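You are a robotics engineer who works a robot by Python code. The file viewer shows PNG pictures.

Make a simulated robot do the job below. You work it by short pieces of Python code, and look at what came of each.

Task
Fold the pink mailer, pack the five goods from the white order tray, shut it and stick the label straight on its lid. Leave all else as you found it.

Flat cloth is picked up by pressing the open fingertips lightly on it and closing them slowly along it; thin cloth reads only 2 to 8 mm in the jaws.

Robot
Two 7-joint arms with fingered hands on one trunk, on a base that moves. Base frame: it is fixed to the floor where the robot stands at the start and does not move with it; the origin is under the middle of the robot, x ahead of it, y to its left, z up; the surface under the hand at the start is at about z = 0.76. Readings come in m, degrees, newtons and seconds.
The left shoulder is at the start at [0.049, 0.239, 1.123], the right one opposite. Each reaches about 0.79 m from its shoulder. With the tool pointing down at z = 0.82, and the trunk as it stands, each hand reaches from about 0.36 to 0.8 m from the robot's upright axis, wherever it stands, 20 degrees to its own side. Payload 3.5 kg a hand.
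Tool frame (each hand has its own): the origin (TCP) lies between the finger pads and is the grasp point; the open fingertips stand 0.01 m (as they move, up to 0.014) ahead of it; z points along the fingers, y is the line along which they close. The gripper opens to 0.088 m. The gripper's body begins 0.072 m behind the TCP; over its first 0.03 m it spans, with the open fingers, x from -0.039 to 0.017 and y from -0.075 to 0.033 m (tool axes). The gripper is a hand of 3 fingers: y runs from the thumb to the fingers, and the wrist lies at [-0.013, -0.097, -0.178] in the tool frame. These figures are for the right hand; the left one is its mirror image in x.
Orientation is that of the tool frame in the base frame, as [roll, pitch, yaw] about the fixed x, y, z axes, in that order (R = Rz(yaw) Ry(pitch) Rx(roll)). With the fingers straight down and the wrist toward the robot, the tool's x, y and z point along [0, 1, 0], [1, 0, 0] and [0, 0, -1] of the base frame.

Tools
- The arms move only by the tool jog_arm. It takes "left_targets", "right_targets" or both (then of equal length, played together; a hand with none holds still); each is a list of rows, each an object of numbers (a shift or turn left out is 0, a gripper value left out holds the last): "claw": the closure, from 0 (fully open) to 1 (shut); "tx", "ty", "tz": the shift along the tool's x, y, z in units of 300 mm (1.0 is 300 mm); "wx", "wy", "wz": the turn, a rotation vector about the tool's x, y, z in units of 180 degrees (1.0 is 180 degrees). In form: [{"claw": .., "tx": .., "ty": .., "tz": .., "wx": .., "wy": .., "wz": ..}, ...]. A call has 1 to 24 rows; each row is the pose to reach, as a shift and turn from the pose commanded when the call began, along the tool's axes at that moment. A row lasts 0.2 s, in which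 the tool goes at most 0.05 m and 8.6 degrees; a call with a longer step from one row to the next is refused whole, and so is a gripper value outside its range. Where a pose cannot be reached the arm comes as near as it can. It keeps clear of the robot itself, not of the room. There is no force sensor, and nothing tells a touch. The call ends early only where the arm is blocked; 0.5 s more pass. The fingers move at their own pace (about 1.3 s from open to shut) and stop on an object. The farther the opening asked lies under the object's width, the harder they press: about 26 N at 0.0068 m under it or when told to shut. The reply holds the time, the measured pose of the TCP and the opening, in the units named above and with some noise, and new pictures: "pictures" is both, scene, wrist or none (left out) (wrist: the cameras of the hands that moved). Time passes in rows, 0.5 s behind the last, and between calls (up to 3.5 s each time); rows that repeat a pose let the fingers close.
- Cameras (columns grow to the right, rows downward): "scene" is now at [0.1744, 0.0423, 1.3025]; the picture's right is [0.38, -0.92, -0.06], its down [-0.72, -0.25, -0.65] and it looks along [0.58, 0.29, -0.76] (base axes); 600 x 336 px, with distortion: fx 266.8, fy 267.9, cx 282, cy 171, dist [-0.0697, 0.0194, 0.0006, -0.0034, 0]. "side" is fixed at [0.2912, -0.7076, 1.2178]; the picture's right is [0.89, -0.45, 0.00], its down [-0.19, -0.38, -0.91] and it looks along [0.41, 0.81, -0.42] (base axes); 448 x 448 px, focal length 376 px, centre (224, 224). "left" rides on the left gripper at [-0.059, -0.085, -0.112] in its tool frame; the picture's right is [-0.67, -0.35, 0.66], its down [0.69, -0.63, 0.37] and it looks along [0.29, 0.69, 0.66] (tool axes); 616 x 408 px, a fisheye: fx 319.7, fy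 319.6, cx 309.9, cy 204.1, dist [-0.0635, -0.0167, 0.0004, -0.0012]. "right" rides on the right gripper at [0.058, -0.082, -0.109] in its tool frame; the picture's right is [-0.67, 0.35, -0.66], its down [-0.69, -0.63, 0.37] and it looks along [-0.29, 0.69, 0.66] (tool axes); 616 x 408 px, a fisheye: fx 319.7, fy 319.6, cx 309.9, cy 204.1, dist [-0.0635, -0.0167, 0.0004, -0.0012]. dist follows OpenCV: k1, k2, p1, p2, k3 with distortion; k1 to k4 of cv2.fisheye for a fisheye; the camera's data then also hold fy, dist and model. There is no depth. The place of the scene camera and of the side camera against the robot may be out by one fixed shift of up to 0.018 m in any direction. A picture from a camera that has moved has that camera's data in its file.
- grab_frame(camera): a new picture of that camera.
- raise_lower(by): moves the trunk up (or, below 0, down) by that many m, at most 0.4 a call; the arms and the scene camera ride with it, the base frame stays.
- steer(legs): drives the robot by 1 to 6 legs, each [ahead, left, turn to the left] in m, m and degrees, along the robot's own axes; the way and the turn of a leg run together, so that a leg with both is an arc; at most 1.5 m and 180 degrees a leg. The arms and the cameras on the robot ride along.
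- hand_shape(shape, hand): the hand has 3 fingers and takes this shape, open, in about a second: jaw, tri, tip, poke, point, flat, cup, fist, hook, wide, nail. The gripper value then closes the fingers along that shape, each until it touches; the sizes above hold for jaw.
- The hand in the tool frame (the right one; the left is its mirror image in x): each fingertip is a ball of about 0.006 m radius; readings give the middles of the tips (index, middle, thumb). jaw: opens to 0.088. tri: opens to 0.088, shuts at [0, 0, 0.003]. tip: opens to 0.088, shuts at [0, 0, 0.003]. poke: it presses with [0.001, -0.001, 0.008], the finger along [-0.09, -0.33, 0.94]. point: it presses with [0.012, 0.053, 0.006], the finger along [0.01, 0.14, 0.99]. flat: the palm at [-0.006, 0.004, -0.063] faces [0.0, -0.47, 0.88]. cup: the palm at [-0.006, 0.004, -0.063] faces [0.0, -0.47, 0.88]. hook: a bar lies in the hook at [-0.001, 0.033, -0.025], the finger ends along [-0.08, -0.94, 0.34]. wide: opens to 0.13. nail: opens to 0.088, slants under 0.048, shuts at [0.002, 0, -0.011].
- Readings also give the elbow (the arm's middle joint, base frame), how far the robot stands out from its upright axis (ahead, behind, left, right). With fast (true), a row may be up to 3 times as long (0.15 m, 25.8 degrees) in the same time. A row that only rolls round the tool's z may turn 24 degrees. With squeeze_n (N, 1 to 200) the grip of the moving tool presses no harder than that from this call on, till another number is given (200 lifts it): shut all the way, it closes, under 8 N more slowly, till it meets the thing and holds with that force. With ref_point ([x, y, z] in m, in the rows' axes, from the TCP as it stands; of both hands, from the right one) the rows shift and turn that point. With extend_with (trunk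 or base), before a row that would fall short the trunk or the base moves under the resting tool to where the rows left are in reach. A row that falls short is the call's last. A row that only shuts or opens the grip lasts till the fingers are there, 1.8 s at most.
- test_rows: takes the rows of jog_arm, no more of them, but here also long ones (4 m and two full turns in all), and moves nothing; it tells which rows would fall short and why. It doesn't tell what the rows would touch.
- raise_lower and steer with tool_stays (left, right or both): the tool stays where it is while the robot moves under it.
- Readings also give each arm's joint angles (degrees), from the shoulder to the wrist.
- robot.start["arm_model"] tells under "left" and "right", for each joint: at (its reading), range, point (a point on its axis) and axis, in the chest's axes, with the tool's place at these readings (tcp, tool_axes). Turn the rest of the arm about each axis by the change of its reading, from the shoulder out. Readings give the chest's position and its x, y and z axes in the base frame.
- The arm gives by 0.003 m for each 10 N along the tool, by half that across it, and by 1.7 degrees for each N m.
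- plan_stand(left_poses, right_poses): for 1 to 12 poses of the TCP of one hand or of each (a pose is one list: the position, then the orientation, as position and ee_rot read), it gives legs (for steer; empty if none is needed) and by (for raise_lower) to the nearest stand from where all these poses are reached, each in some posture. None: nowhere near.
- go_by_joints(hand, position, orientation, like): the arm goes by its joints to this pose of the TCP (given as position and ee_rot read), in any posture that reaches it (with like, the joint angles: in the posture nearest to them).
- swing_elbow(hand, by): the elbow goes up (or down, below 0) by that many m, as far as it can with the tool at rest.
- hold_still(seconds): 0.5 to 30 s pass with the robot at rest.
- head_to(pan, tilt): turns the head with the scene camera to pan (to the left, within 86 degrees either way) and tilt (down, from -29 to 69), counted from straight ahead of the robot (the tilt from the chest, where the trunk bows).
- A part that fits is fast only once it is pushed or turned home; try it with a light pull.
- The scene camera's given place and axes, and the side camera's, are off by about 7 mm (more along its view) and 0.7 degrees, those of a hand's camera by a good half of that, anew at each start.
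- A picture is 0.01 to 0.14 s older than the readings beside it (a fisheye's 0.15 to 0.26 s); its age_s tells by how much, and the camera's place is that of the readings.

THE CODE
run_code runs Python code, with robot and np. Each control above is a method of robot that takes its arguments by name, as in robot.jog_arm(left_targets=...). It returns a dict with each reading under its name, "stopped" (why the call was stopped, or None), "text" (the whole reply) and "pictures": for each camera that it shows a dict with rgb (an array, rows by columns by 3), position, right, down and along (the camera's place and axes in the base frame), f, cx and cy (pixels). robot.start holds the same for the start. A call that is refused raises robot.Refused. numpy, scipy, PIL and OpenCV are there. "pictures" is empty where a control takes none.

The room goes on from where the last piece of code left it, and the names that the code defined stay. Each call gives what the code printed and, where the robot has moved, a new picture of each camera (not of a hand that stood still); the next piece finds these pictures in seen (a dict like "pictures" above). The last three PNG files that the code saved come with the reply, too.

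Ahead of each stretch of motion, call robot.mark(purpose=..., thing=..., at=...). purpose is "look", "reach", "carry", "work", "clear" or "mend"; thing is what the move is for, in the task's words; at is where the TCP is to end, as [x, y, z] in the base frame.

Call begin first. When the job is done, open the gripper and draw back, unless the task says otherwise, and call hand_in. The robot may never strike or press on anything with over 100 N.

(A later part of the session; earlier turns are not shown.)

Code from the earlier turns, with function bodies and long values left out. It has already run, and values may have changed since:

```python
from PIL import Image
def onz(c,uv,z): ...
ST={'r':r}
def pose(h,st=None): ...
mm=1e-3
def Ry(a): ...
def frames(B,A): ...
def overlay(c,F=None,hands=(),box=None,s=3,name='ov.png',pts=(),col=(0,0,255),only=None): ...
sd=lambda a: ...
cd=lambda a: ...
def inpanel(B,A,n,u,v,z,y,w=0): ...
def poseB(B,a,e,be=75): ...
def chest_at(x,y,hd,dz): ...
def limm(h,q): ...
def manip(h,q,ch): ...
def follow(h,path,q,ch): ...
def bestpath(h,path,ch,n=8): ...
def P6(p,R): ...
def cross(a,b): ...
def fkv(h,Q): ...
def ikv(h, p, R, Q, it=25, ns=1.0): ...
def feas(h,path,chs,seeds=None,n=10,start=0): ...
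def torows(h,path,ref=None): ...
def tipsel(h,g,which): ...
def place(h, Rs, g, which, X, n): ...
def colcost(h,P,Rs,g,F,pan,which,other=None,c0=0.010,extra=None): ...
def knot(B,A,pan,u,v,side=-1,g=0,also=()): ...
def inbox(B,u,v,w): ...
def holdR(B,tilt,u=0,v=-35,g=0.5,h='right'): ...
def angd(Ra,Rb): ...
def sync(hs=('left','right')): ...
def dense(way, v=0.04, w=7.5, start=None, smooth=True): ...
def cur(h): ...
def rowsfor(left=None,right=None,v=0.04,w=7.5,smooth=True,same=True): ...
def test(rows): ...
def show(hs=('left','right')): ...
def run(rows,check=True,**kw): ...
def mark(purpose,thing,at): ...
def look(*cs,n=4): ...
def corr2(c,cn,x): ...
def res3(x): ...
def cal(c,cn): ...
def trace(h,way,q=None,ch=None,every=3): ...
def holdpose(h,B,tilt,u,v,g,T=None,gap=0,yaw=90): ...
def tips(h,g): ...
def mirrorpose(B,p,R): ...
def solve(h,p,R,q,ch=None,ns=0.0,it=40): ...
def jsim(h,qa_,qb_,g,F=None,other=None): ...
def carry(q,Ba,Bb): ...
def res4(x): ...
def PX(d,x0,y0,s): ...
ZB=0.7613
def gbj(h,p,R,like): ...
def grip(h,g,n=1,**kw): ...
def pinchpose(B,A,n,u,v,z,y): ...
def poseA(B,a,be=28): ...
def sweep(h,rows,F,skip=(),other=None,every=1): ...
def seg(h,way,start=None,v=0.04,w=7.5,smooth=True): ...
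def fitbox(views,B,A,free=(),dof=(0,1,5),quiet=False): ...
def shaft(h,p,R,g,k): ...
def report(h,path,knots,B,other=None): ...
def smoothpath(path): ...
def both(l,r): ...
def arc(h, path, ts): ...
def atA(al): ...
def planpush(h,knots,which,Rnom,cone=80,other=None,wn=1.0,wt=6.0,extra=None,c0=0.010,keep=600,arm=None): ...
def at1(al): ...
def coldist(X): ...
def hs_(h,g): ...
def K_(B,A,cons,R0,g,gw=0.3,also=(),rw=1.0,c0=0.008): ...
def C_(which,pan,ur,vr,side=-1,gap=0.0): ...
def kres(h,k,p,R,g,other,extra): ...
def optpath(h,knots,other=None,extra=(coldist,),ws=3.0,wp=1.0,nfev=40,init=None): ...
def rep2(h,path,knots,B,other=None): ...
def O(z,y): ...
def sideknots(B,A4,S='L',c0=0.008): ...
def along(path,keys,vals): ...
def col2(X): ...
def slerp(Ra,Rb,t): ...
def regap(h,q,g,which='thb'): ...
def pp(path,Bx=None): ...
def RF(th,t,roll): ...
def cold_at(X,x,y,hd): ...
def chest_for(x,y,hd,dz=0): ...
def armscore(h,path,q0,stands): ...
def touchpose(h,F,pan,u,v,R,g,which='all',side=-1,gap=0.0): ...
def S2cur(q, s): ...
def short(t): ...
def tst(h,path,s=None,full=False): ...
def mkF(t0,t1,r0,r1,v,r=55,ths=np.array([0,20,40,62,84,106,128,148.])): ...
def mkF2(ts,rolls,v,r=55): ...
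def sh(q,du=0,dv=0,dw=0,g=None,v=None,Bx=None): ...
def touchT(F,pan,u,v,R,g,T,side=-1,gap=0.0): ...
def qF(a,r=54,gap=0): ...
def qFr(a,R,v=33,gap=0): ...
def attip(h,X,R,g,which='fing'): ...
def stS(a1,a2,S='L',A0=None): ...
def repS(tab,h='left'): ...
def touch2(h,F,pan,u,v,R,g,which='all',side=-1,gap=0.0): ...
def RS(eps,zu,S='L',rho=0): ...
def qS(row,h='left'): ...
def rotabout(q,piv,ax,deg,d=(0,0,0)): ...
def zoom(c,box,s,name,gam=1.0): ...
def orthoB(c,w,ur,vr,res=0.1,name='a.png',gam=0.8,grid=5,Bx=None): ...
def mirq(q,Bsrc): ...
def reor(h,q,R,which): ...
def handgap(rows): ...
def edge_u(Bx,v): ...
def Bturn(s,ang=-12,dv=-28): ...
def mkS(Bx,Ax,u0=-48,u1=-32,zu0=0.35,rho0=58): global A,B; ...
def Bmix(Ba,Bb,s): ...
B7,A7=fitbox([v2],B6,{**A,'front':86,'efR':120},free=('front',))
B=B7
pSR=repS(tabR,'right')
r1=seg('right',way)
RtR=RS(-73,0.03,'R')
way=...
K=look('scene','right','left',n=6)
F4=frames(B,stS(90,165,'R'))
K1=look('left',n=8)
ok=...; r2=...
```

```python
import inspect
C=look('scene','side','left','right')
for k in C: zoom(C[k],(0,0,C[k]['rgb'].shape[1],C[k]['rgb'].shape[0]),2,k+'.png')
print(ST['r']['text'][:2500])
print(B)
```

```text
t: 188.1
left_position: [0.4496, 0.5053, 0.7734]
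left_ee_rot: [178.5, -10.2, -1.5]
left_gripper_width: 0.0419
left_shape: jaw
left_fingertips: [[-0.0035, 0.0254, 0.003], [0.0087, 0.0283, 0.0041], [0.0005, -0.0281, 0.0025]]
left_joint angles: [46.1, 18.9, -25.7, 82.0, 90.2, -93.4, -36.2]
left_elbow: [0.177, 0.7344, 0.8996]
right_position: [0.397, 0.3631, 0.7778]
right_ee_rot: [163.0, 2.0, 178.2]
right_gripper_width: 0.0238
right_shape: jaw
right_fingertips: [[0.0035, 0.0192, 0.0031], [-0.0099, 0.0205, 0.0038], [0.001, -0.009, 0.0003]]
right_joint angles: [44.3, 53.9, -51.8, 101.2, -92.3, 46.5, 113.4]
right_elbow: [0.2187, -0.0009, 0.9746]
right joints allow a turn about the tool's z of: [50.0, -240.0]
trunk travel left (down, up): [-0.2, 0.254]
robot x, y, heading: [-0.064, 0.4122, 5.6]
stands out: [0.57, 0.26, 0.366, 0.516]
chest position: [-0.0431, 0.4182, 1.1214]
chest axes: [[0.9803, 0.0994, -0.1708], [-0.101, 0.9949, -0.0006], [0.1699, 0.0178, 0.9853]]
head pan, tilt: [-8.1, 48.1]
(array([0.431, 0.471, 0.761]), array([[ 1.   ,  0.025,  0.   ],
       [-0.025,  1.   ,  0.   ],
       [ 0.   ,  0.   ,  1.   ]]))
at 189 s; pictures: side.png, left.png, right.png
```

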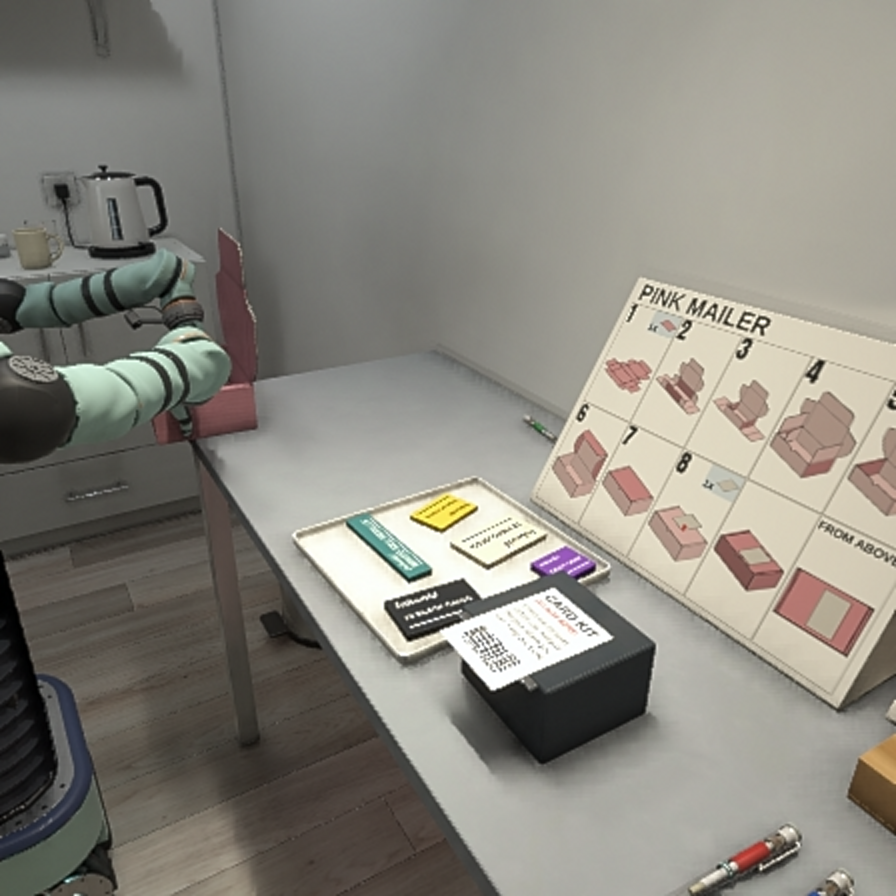

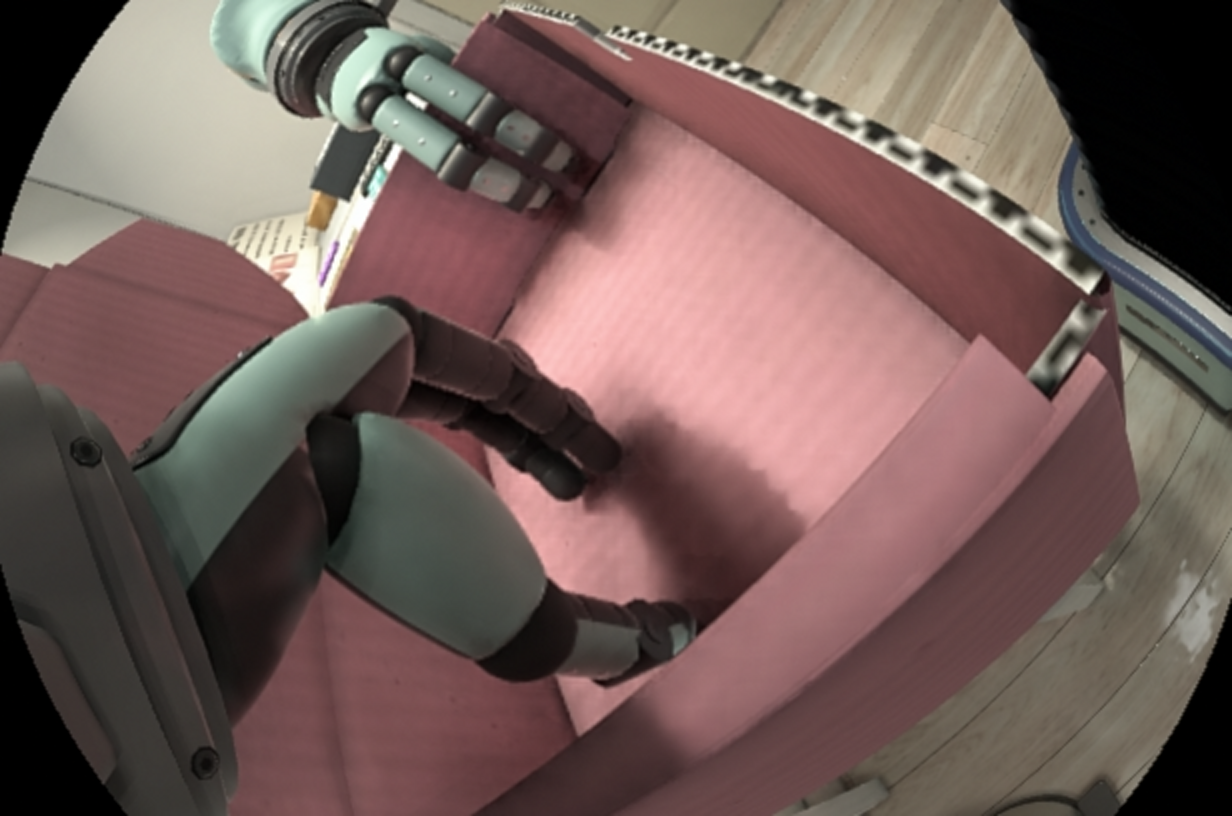

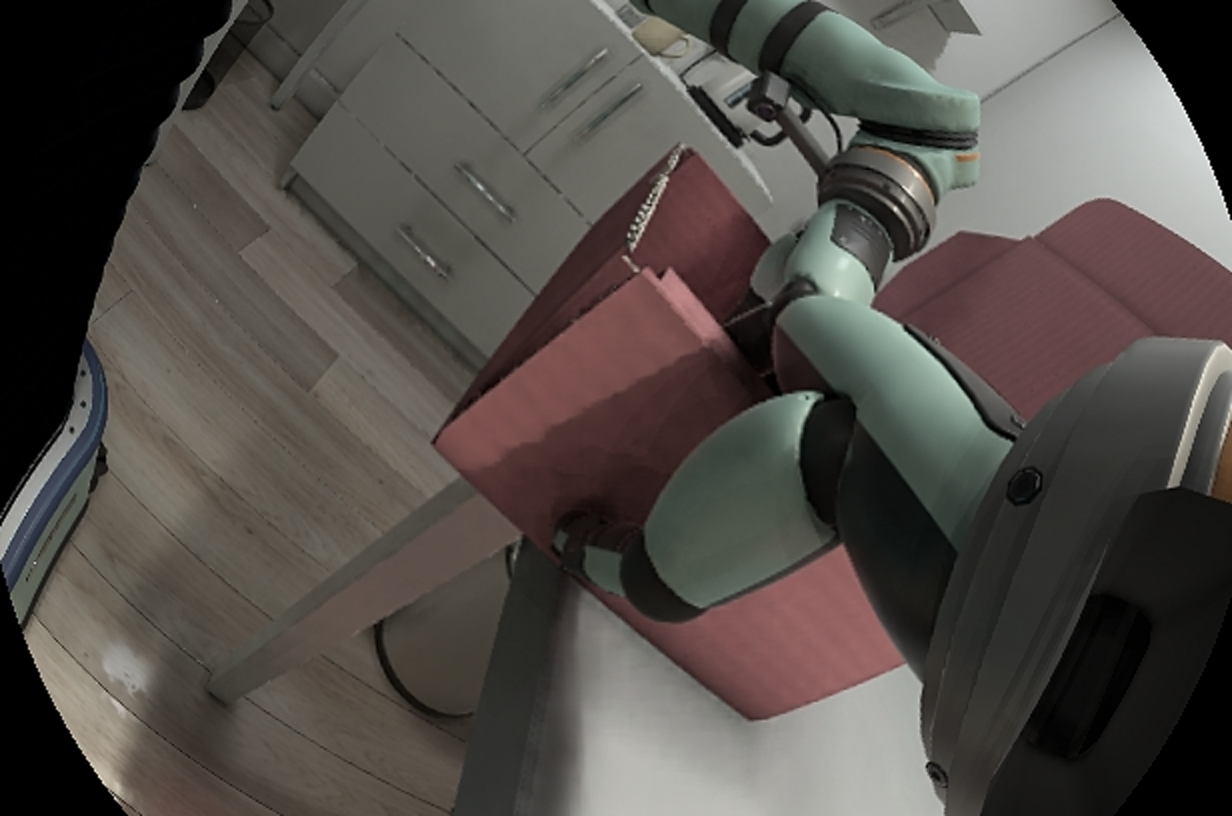

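View /tmp

```text
4.0K	/tmp
```

```python
zoom(C['left'],(150,0,350,180),6,'a.png',0.7)
zoom(C['scene'],(150,60,450,300),4,'b.png',0.8)
zoom(C['right'],(200,100,460,380),4,'c.png',0.7)
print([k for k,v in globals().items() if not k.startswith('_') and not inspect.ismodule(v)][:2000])
```

```text
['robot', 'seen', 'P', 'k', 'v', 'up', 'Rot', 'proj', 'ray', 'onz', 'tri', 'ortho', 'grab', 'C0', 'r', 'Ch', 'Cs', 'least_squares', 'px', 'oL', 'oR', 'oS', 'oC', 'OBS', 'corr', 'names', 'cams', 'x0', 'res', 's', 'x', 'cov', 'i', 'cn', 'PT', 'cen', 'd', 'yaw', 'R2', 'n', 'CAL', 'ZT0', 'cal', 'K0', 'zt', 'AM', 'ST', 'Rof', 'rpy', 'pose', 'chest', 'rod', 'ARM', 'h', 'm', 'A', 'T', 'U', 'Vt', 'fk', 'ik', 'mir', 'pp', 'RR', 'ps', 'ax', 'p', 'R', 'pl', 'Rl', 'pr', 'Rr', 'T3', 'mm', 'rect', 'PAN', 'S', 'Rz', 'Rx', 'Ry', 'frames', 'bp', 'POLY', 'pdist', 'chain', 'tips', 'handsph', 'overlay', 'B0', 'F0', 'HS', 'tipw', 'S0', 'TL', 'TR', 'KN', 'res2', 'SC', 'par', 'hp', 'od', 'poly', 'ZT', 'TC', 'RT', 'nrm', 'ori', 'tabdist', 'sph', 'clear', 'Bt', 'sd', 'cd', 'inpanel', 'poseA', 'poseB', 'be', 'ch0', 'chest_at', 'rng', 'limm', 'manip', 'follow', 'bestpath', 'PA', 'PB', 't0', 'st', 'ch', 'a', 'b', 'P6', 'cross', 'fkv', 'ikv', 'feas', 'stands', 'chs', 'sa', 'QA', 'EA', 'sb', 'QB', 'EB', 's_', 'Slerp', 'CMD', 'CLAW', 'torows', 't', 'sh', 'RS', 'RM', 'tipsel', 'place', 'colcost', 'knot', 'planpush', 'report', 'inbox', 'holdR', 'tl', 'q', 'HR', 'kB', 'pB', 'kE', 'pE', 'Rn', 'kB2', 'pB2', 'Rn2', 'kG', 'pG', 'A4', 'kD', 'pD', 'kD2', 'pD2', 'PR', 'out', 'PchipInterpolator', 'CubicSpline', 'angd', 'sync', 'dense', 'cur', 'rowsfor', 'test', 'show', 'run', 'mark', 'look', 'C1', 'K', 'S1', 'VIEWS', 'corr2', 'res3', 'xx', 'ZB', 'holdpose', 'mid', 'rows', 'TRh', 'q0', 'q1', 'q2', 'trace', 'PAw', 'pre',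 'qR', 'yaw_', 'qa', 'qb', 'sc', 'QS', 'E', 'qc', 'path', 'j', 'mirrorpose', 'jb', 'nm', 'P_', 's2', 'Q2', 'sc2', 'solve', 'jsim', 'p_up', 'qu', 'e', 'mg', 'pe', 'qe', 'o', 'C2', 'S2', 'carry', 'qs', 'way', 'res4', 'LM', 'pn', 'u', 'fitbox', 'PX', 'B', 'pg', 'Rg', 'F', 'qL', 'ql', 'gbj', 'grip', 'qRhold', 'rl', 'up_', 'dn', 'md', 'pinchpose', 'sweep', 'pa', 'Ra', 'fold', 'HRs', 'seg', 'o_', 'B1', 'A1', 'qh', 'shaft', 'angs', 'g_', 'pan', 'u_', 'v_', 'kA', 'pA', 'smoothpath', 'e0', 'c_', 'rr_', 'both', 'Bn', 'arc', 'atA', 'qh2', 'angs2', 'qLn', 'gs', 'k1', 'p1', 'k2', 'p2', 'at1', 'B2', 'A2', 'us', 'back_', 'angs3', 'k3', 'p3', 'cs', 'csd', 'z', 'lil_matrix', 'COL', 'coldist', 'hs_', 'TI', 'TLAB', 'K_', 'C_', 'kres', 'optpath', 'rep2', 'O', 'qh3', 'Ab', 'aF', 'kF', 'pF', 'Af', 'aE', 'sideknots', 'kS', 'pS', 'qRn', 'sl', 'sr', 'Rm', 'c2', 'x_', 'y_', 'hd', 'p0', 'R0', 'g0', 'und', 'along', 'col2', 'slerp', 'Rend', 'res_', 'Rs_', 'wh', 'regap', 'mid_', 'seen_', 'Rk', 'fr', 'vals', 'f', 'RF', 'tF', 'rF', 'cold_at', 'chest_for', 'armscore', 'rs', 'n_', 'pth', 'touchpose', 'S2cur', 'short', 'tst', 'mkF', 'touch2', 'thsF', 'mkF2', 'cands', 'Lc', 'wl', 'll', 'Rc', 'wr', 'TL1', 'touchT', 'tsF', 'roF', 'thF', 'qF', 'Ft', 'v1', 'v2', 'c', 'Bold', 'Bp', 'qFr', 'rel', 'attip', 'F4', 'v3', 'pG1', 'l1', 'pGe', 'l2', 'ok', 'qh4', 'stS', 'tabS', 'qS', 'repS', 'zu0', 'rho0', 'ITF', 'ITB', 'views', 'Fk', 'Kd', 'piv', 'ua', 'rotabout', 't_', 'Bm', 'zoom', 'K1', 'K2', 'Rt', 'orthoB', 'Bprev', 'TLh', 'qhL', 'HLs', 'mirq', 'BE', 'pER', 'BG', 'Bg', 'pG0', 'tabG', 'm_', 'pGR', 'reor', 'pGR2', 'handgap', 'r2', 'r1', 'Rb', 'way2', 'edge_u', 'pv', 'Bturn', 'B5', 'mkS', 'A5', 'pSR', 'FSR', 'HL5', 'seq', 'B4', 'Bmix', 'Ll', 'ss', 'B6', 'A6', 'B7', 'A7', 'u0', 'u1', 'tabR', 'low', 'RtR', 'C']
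at 189 s; pictures: a.png, b.png, c.png
```

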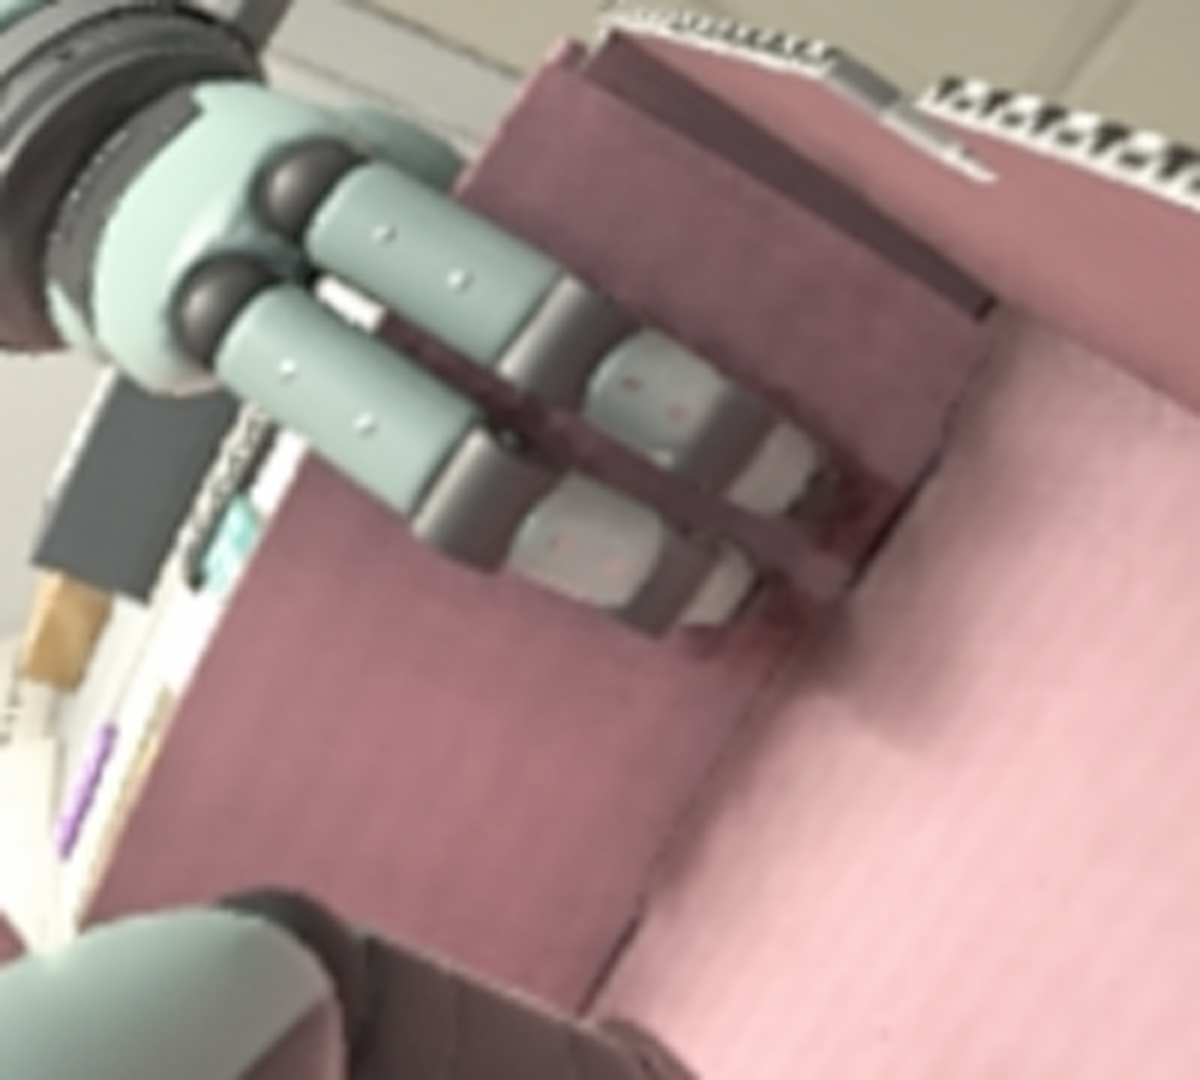

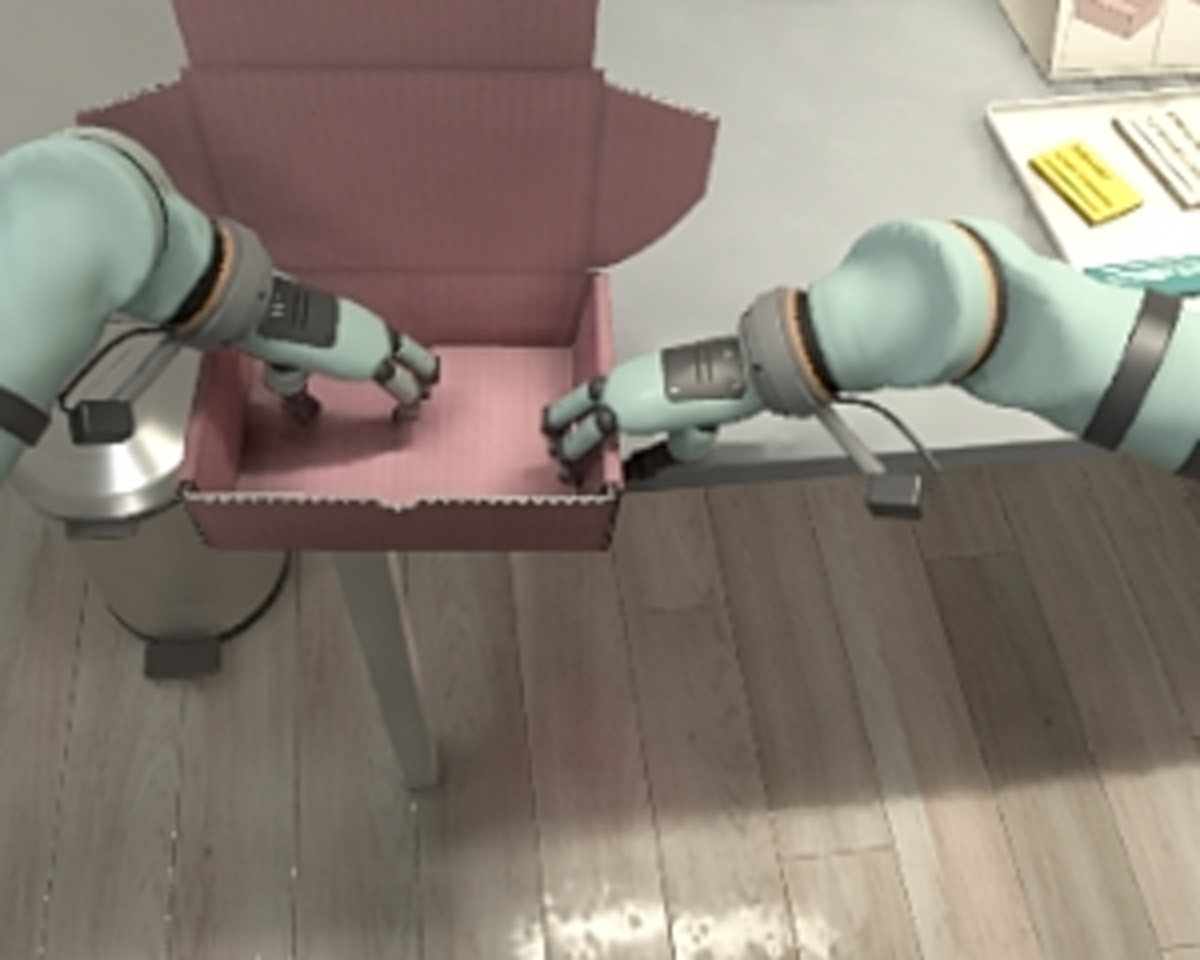

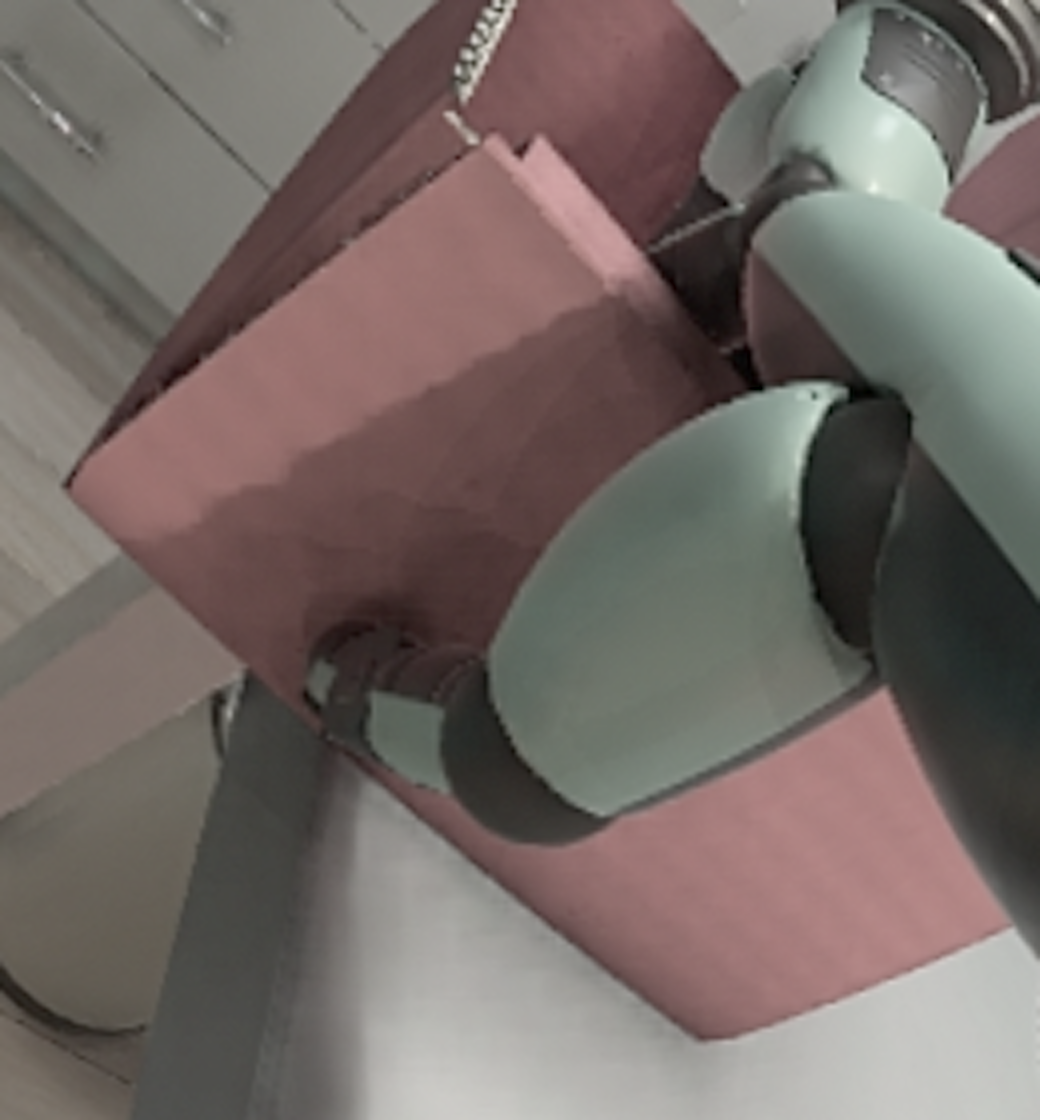

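```python
def toB(X,Bx=None):
    Bx=Bx or B
    return ((np.atleast_2d(X)-Bx[0])@Bx[1])/mm
def tipsB(h,st=None):
    st=st or ST['r']; p,R=pose(h,st); return toB(np.array(st[h+'_fingertips'])@R.T+p)
print(tipsB('right').round(1)); print(toB(pose('right')[0]).round(1)); print(RtR.round(3))
c=C['left']
pts={'foot_front':(150+985/6,322/6),'corner':(150+997/6,303/6),'slotA':(150+942/6,455/6),'slotB':(150+848/6,595/6),'slotC':(150+638/6,915/6),'slotD':(150+582/6,1012/6)}
for k,p_ in pts.items(): print(k,toB(onz(c,np.array(p_)-0.5+0.5/6,ZB+0.00125)).round(1))
print(A7)
```

```text
[[ -35.   -89.4   19. ]
 [ -21.6  -88.1   19.2]
 [ -32.5 -117.2   13.5]]
[[ -31.6 -108.7   16.5]]
[[-0.999  0.024  0.037]
 [ 0.034  0.956  0.291]
 [-0.029  0.292 -0.956]]
foot_front [[ -67.  -109.7    1.2]]
corner [[ -70.1 -110.     1.2]]
slotA [[-49.2 -97.5   1.2]]
slotB [[-27.  -97.6   1.2]]
slotC [[ 26.4 -99.9   1.2]]
slotD [[ 42.9 -99.4   1.2]]
{'back': 89.5, 'lid': 2, 'ebL': 90, 'ebR': 92, 'oL': 90, 'front': np.float64(86.5869089547023), 'efL': 90, 'efR': 120, 'sL': 90, 'iL': 90}
at 189 s; pictures: none, as the robot has not moved
```

```python
def qr(w,g,u=-32,v=-108.5): return (inbox(B,u,v,w),RtR,g)
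mark('work','right inner wall of the mailer',qr(12,1)[0])
rows={'right':[qr(14,0.62),qr(13,0.62),qr(12,0.75),qr(12,0.9),qr(12,1.0),qr(12,1.0),qr(12,1.0)]}
run(rows,squeeze_n=200)
print(tipsB('right').round(1),ST['r']['right_fingertips'])
C=look('left'); zoom(C['left'],(150,0,350,180),6,'a.png',0.7)
```

```text
right p [0.397 0.363 0.774] dp mm [ 0.7 -0.2  1.2] dR 0.8 w 0.0171 q [44.5, 53.8, -52.3, 100.9, -93.0, 46.4, 114.2]
t 191.3 chest [-0.0427, 0.4182, 1.1213] None
[[ -35.6  -93.2   15.5]
 [ -22.3  -93.7   15.7]
 [ -32.  -115.9   11.3]] [[0.0045, 0.0155, 0.002], [-0.0089, 0.0151, 0.0021], [0.0007, -0.0074, -0.0002]]
at 191 s; pictures: scene, right, side, a.png
```

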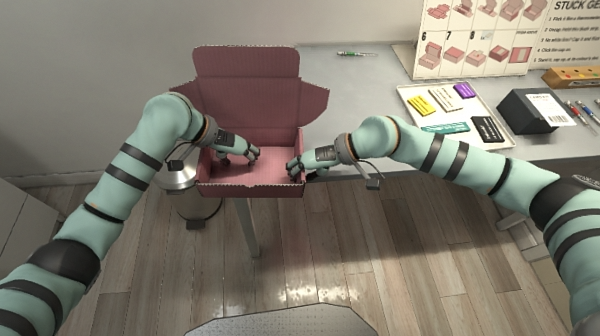

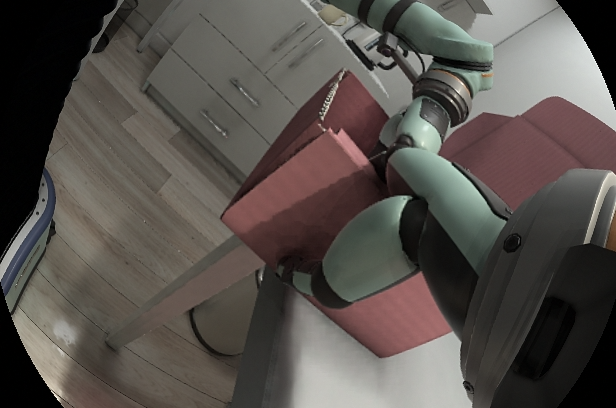

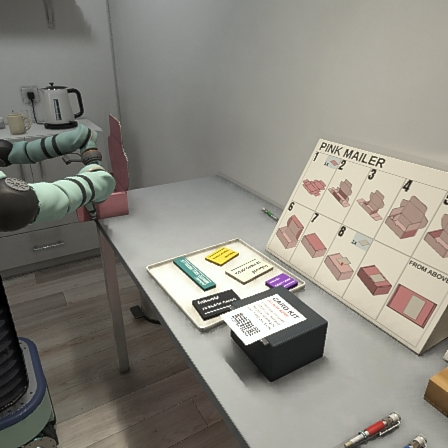

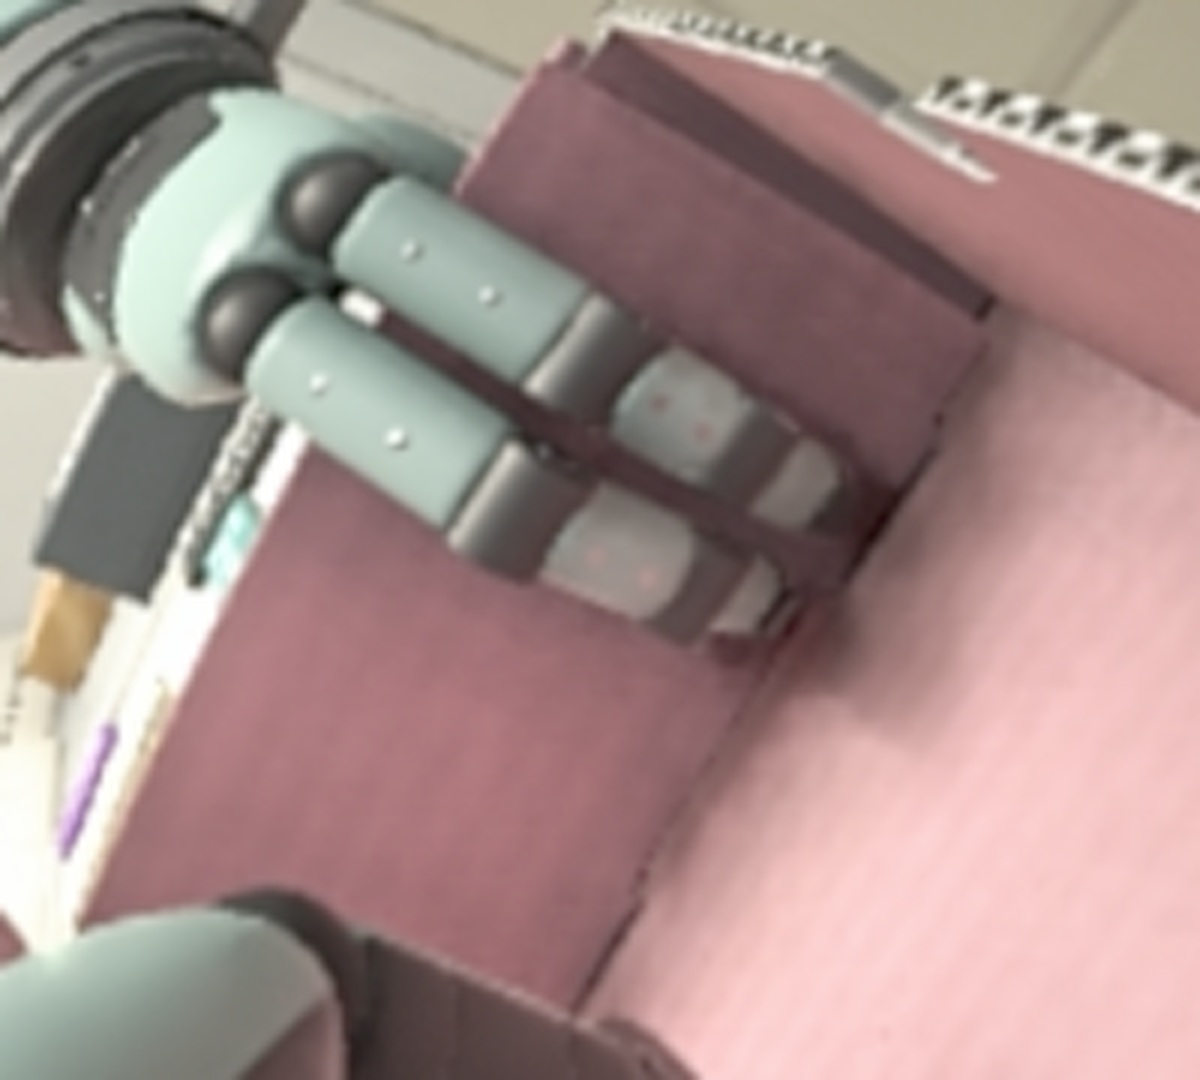

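```python
C=look('left',n=8); c=C['left']
p_,R_=pose('right')
T=np.array(ST['r']['right_fingertips'])@R_.T+p_
pts=[inbox(B,u,v,1.25) for u in(-53,-22,22,53) for v in(-101.3,)]+[inbox(B,-71,-101.3,1.25),inbox(B,-71,0,1.25),inbox(B,-71,-50,1.25)]+list(T[:2])+[inbox(B,-68,-101.5,72),inbox(B,0,-101.5,72),inbox(B,68,-101.5,72)]
im=overlay(c,None,(),(150,0,350,200),6,None,pts); im=(255*(im/255)**0.7).astype(np.uint8); Image.fromarray(im).save('a.png')
zoom(c,(270,40,330,110),16,'b.png',0.6)
print(toB(c['position']))
```

```text
[[-67.035 122.297 109.719]]
at 191 s; pictures: a.png, b.png
```

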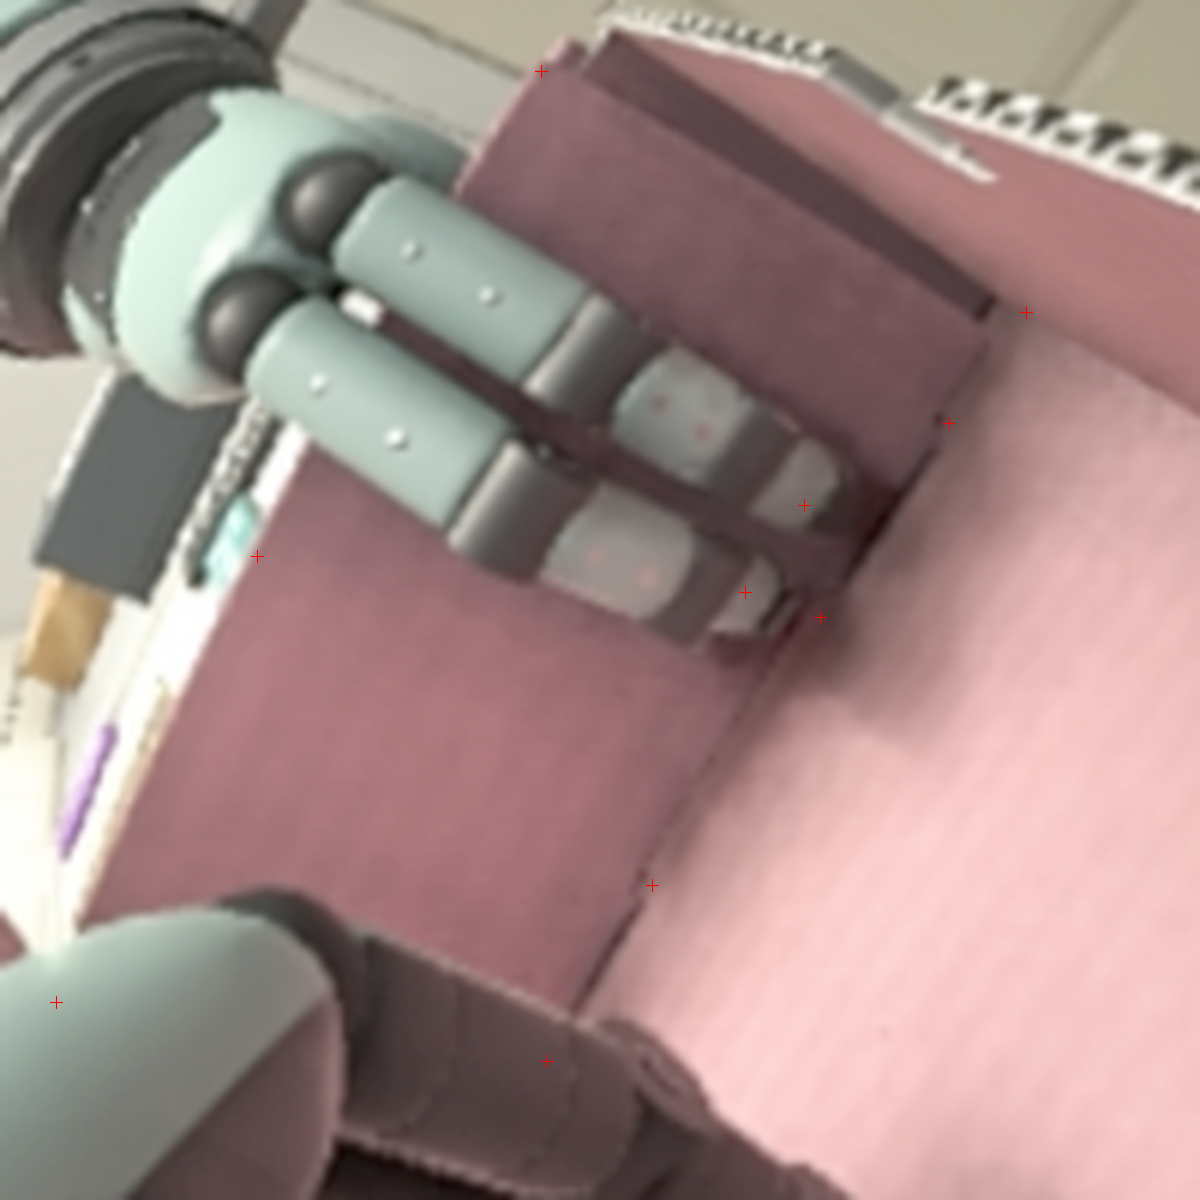

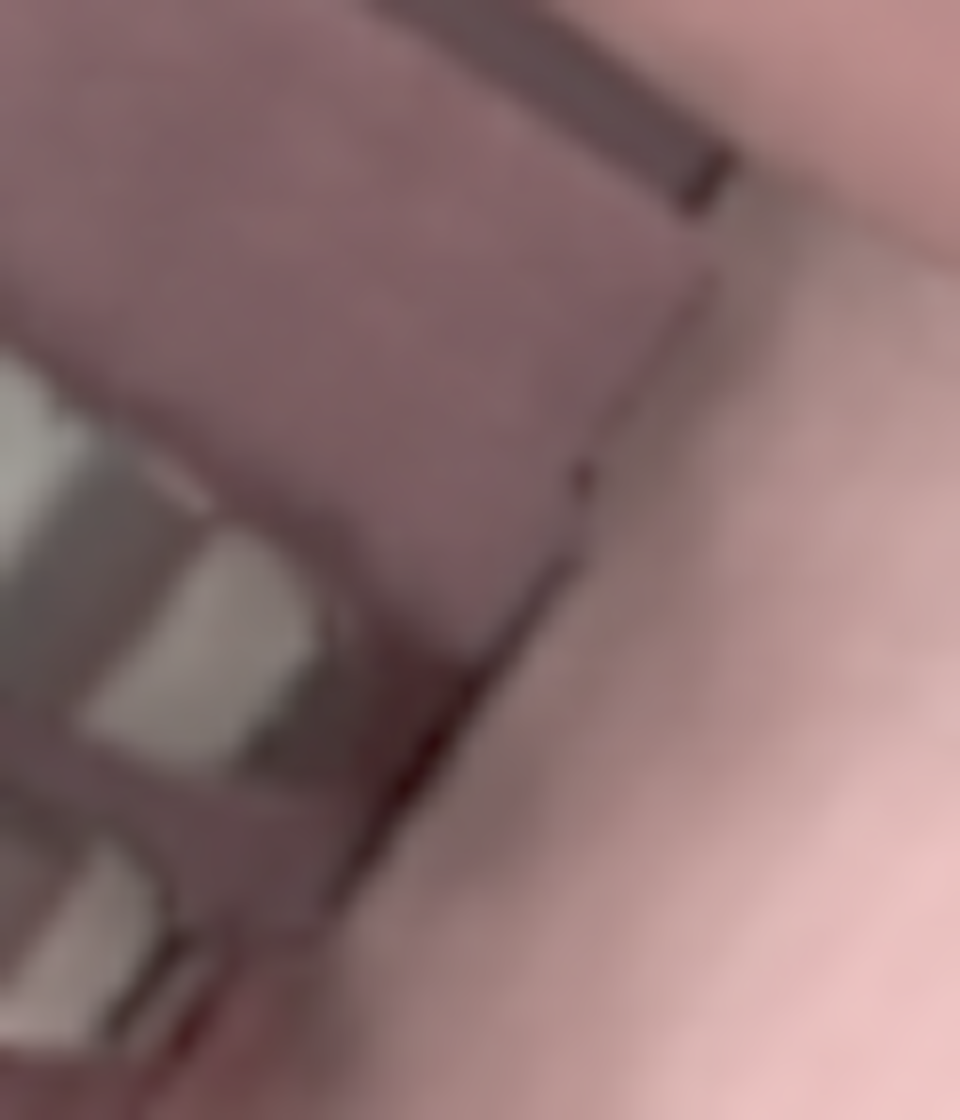

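```python
rows={'right':[qr(12,0.72),qr(11,0.85,v=-109),qr(11,1.0,v=-109),qr(11,1.0,v=-109),qr(11,1.0,v=-109)]}
run(rows,squeeze_n=200)
print(tipsB('right').round(1),ST['r']['right_fingertips'])
C=look('left',n=8); c=C['left']
im=overlay(c,None,(),(150,0,350,200),6,None,pts[:7]); im=(255*(im/255)**0.7).astype(np.uint8); Image.fromarray(im).save('a.png')
zoom(c,(270,40,330,110),16,'b.png',0.6)
```

```text
right p [0.397 0.363 0.774] dp mm [0.8 0.1 1.8] dR 1.2 w 0.0174 q [44.5, 53.8, -52.4, 100.9, -93.1, 46.5, 114.2]
t 193.0 chest [-0.0441, 0.4188, 1.1211] None
[[ -35.3  -93.6   14.8]
 [ -22.3  -93.9   15.2]
 [ -32.  -116.1   10.9]] [[0.0041, 0.0153, 0.0021], [-0.0089, 0.0151, 0.0021], [0.0007, -0.0074, -0.0002]]
at 193 s; pictures: scene, side, a.png, b.png
```

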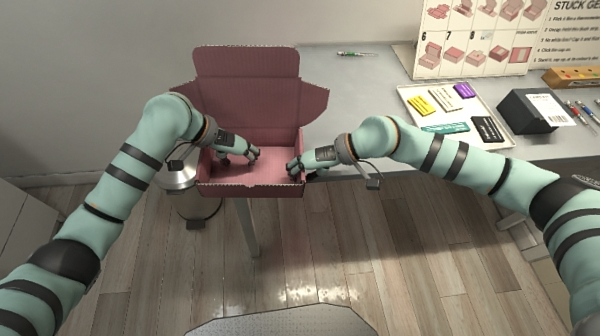

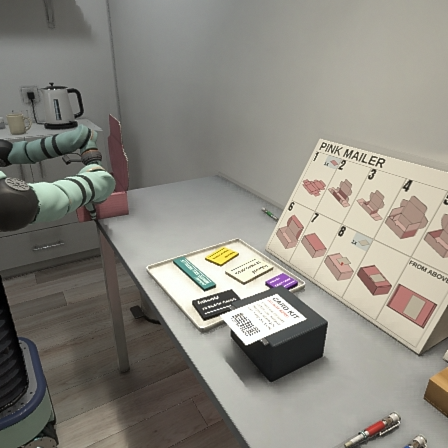

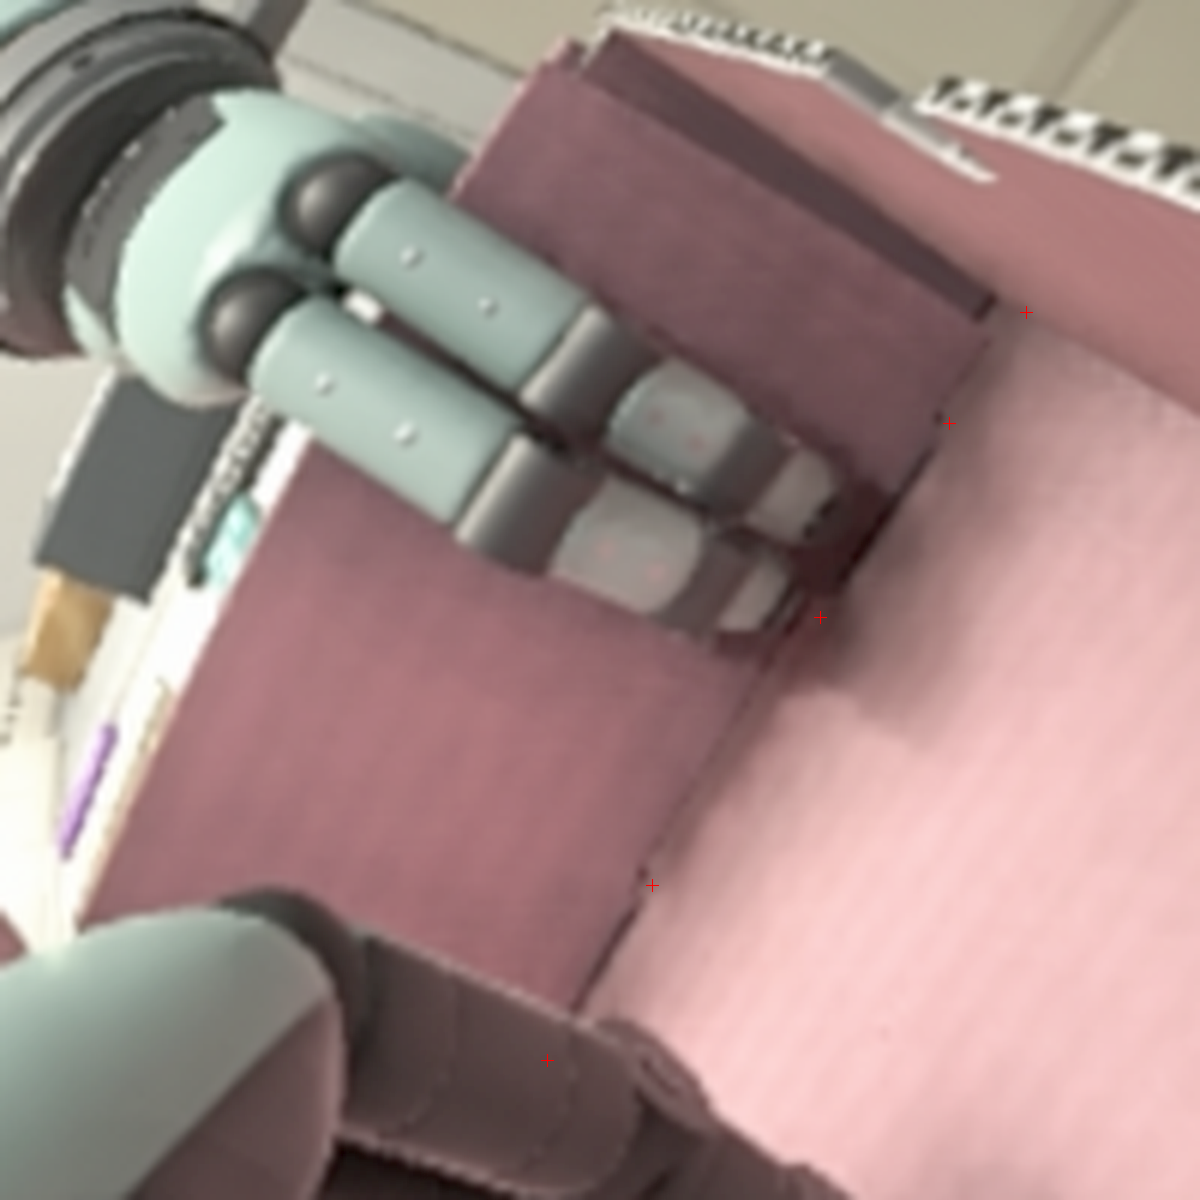

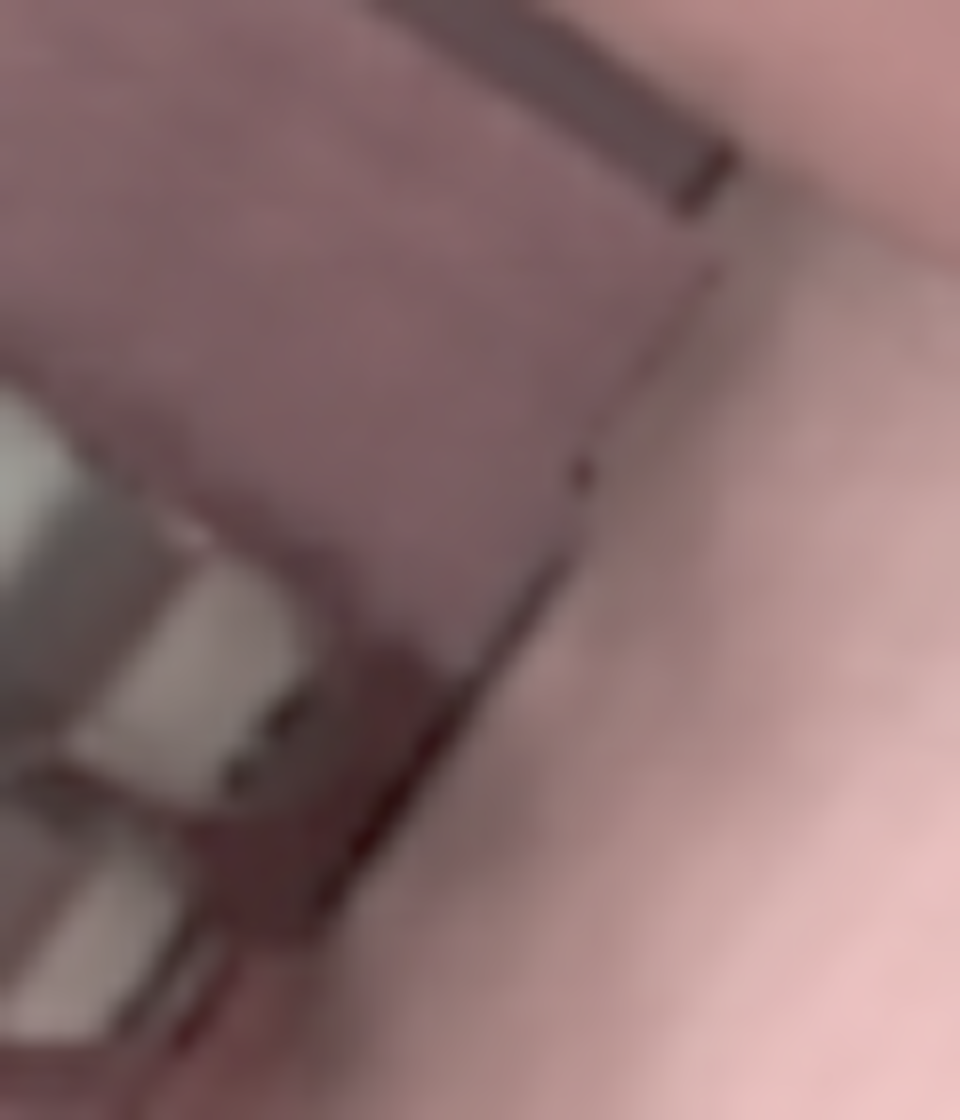

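```python
mark('work','right inner wall of the mailer',qr(2,1)[0])
rows={'right':[qr(11,1.0,v=-109),qr(9,1.0,v=-109),qr(6,1.0,v=-109),qr(3.5,1.0,v=-109),qr(1.5,1.0,v=-109)]}
run(rows,squeeze_n=6)
print(tipsB('right').round(1),ST['r']['right_fingertips'])
C=look('left','right',n=8); c=C['left']
im=overlay(c,None,(),(150,0,350,200),6,None,pts[:7]); im=(255*(im/255)**0.7).astype(np.uint8); Image.fromarray(im).save('a.png')
zoom(c,(270,40,330,110),16,'b.png',0.6)
zoom(C['right'],(200,100,460,380),4,'c.png',0.7)
```

```text
right p [0.398 0.363 0.771] dp mm [1.2 0.5 8.1] dR 0.8 w 0.0208 q [44.3, 53.2, -52.4, 99.9, -92.7, 46.4, 113.3]
t 194.3 chest [-0.0467, 0.4207, 1.1223] None
[[ -35.7  -91.7   10.1]
 [ -21.4  -92.6   11.5]
 [ -30.5 -117.2    5.8]] [[0.005, 0.0163, 0.0041], [-0.0093, 0.0158, 0.0029], [-0.0003, -0.0094, 0.0012]]
at 194 s; pictures: scene, right, side, a.png, b.png, c.png
```

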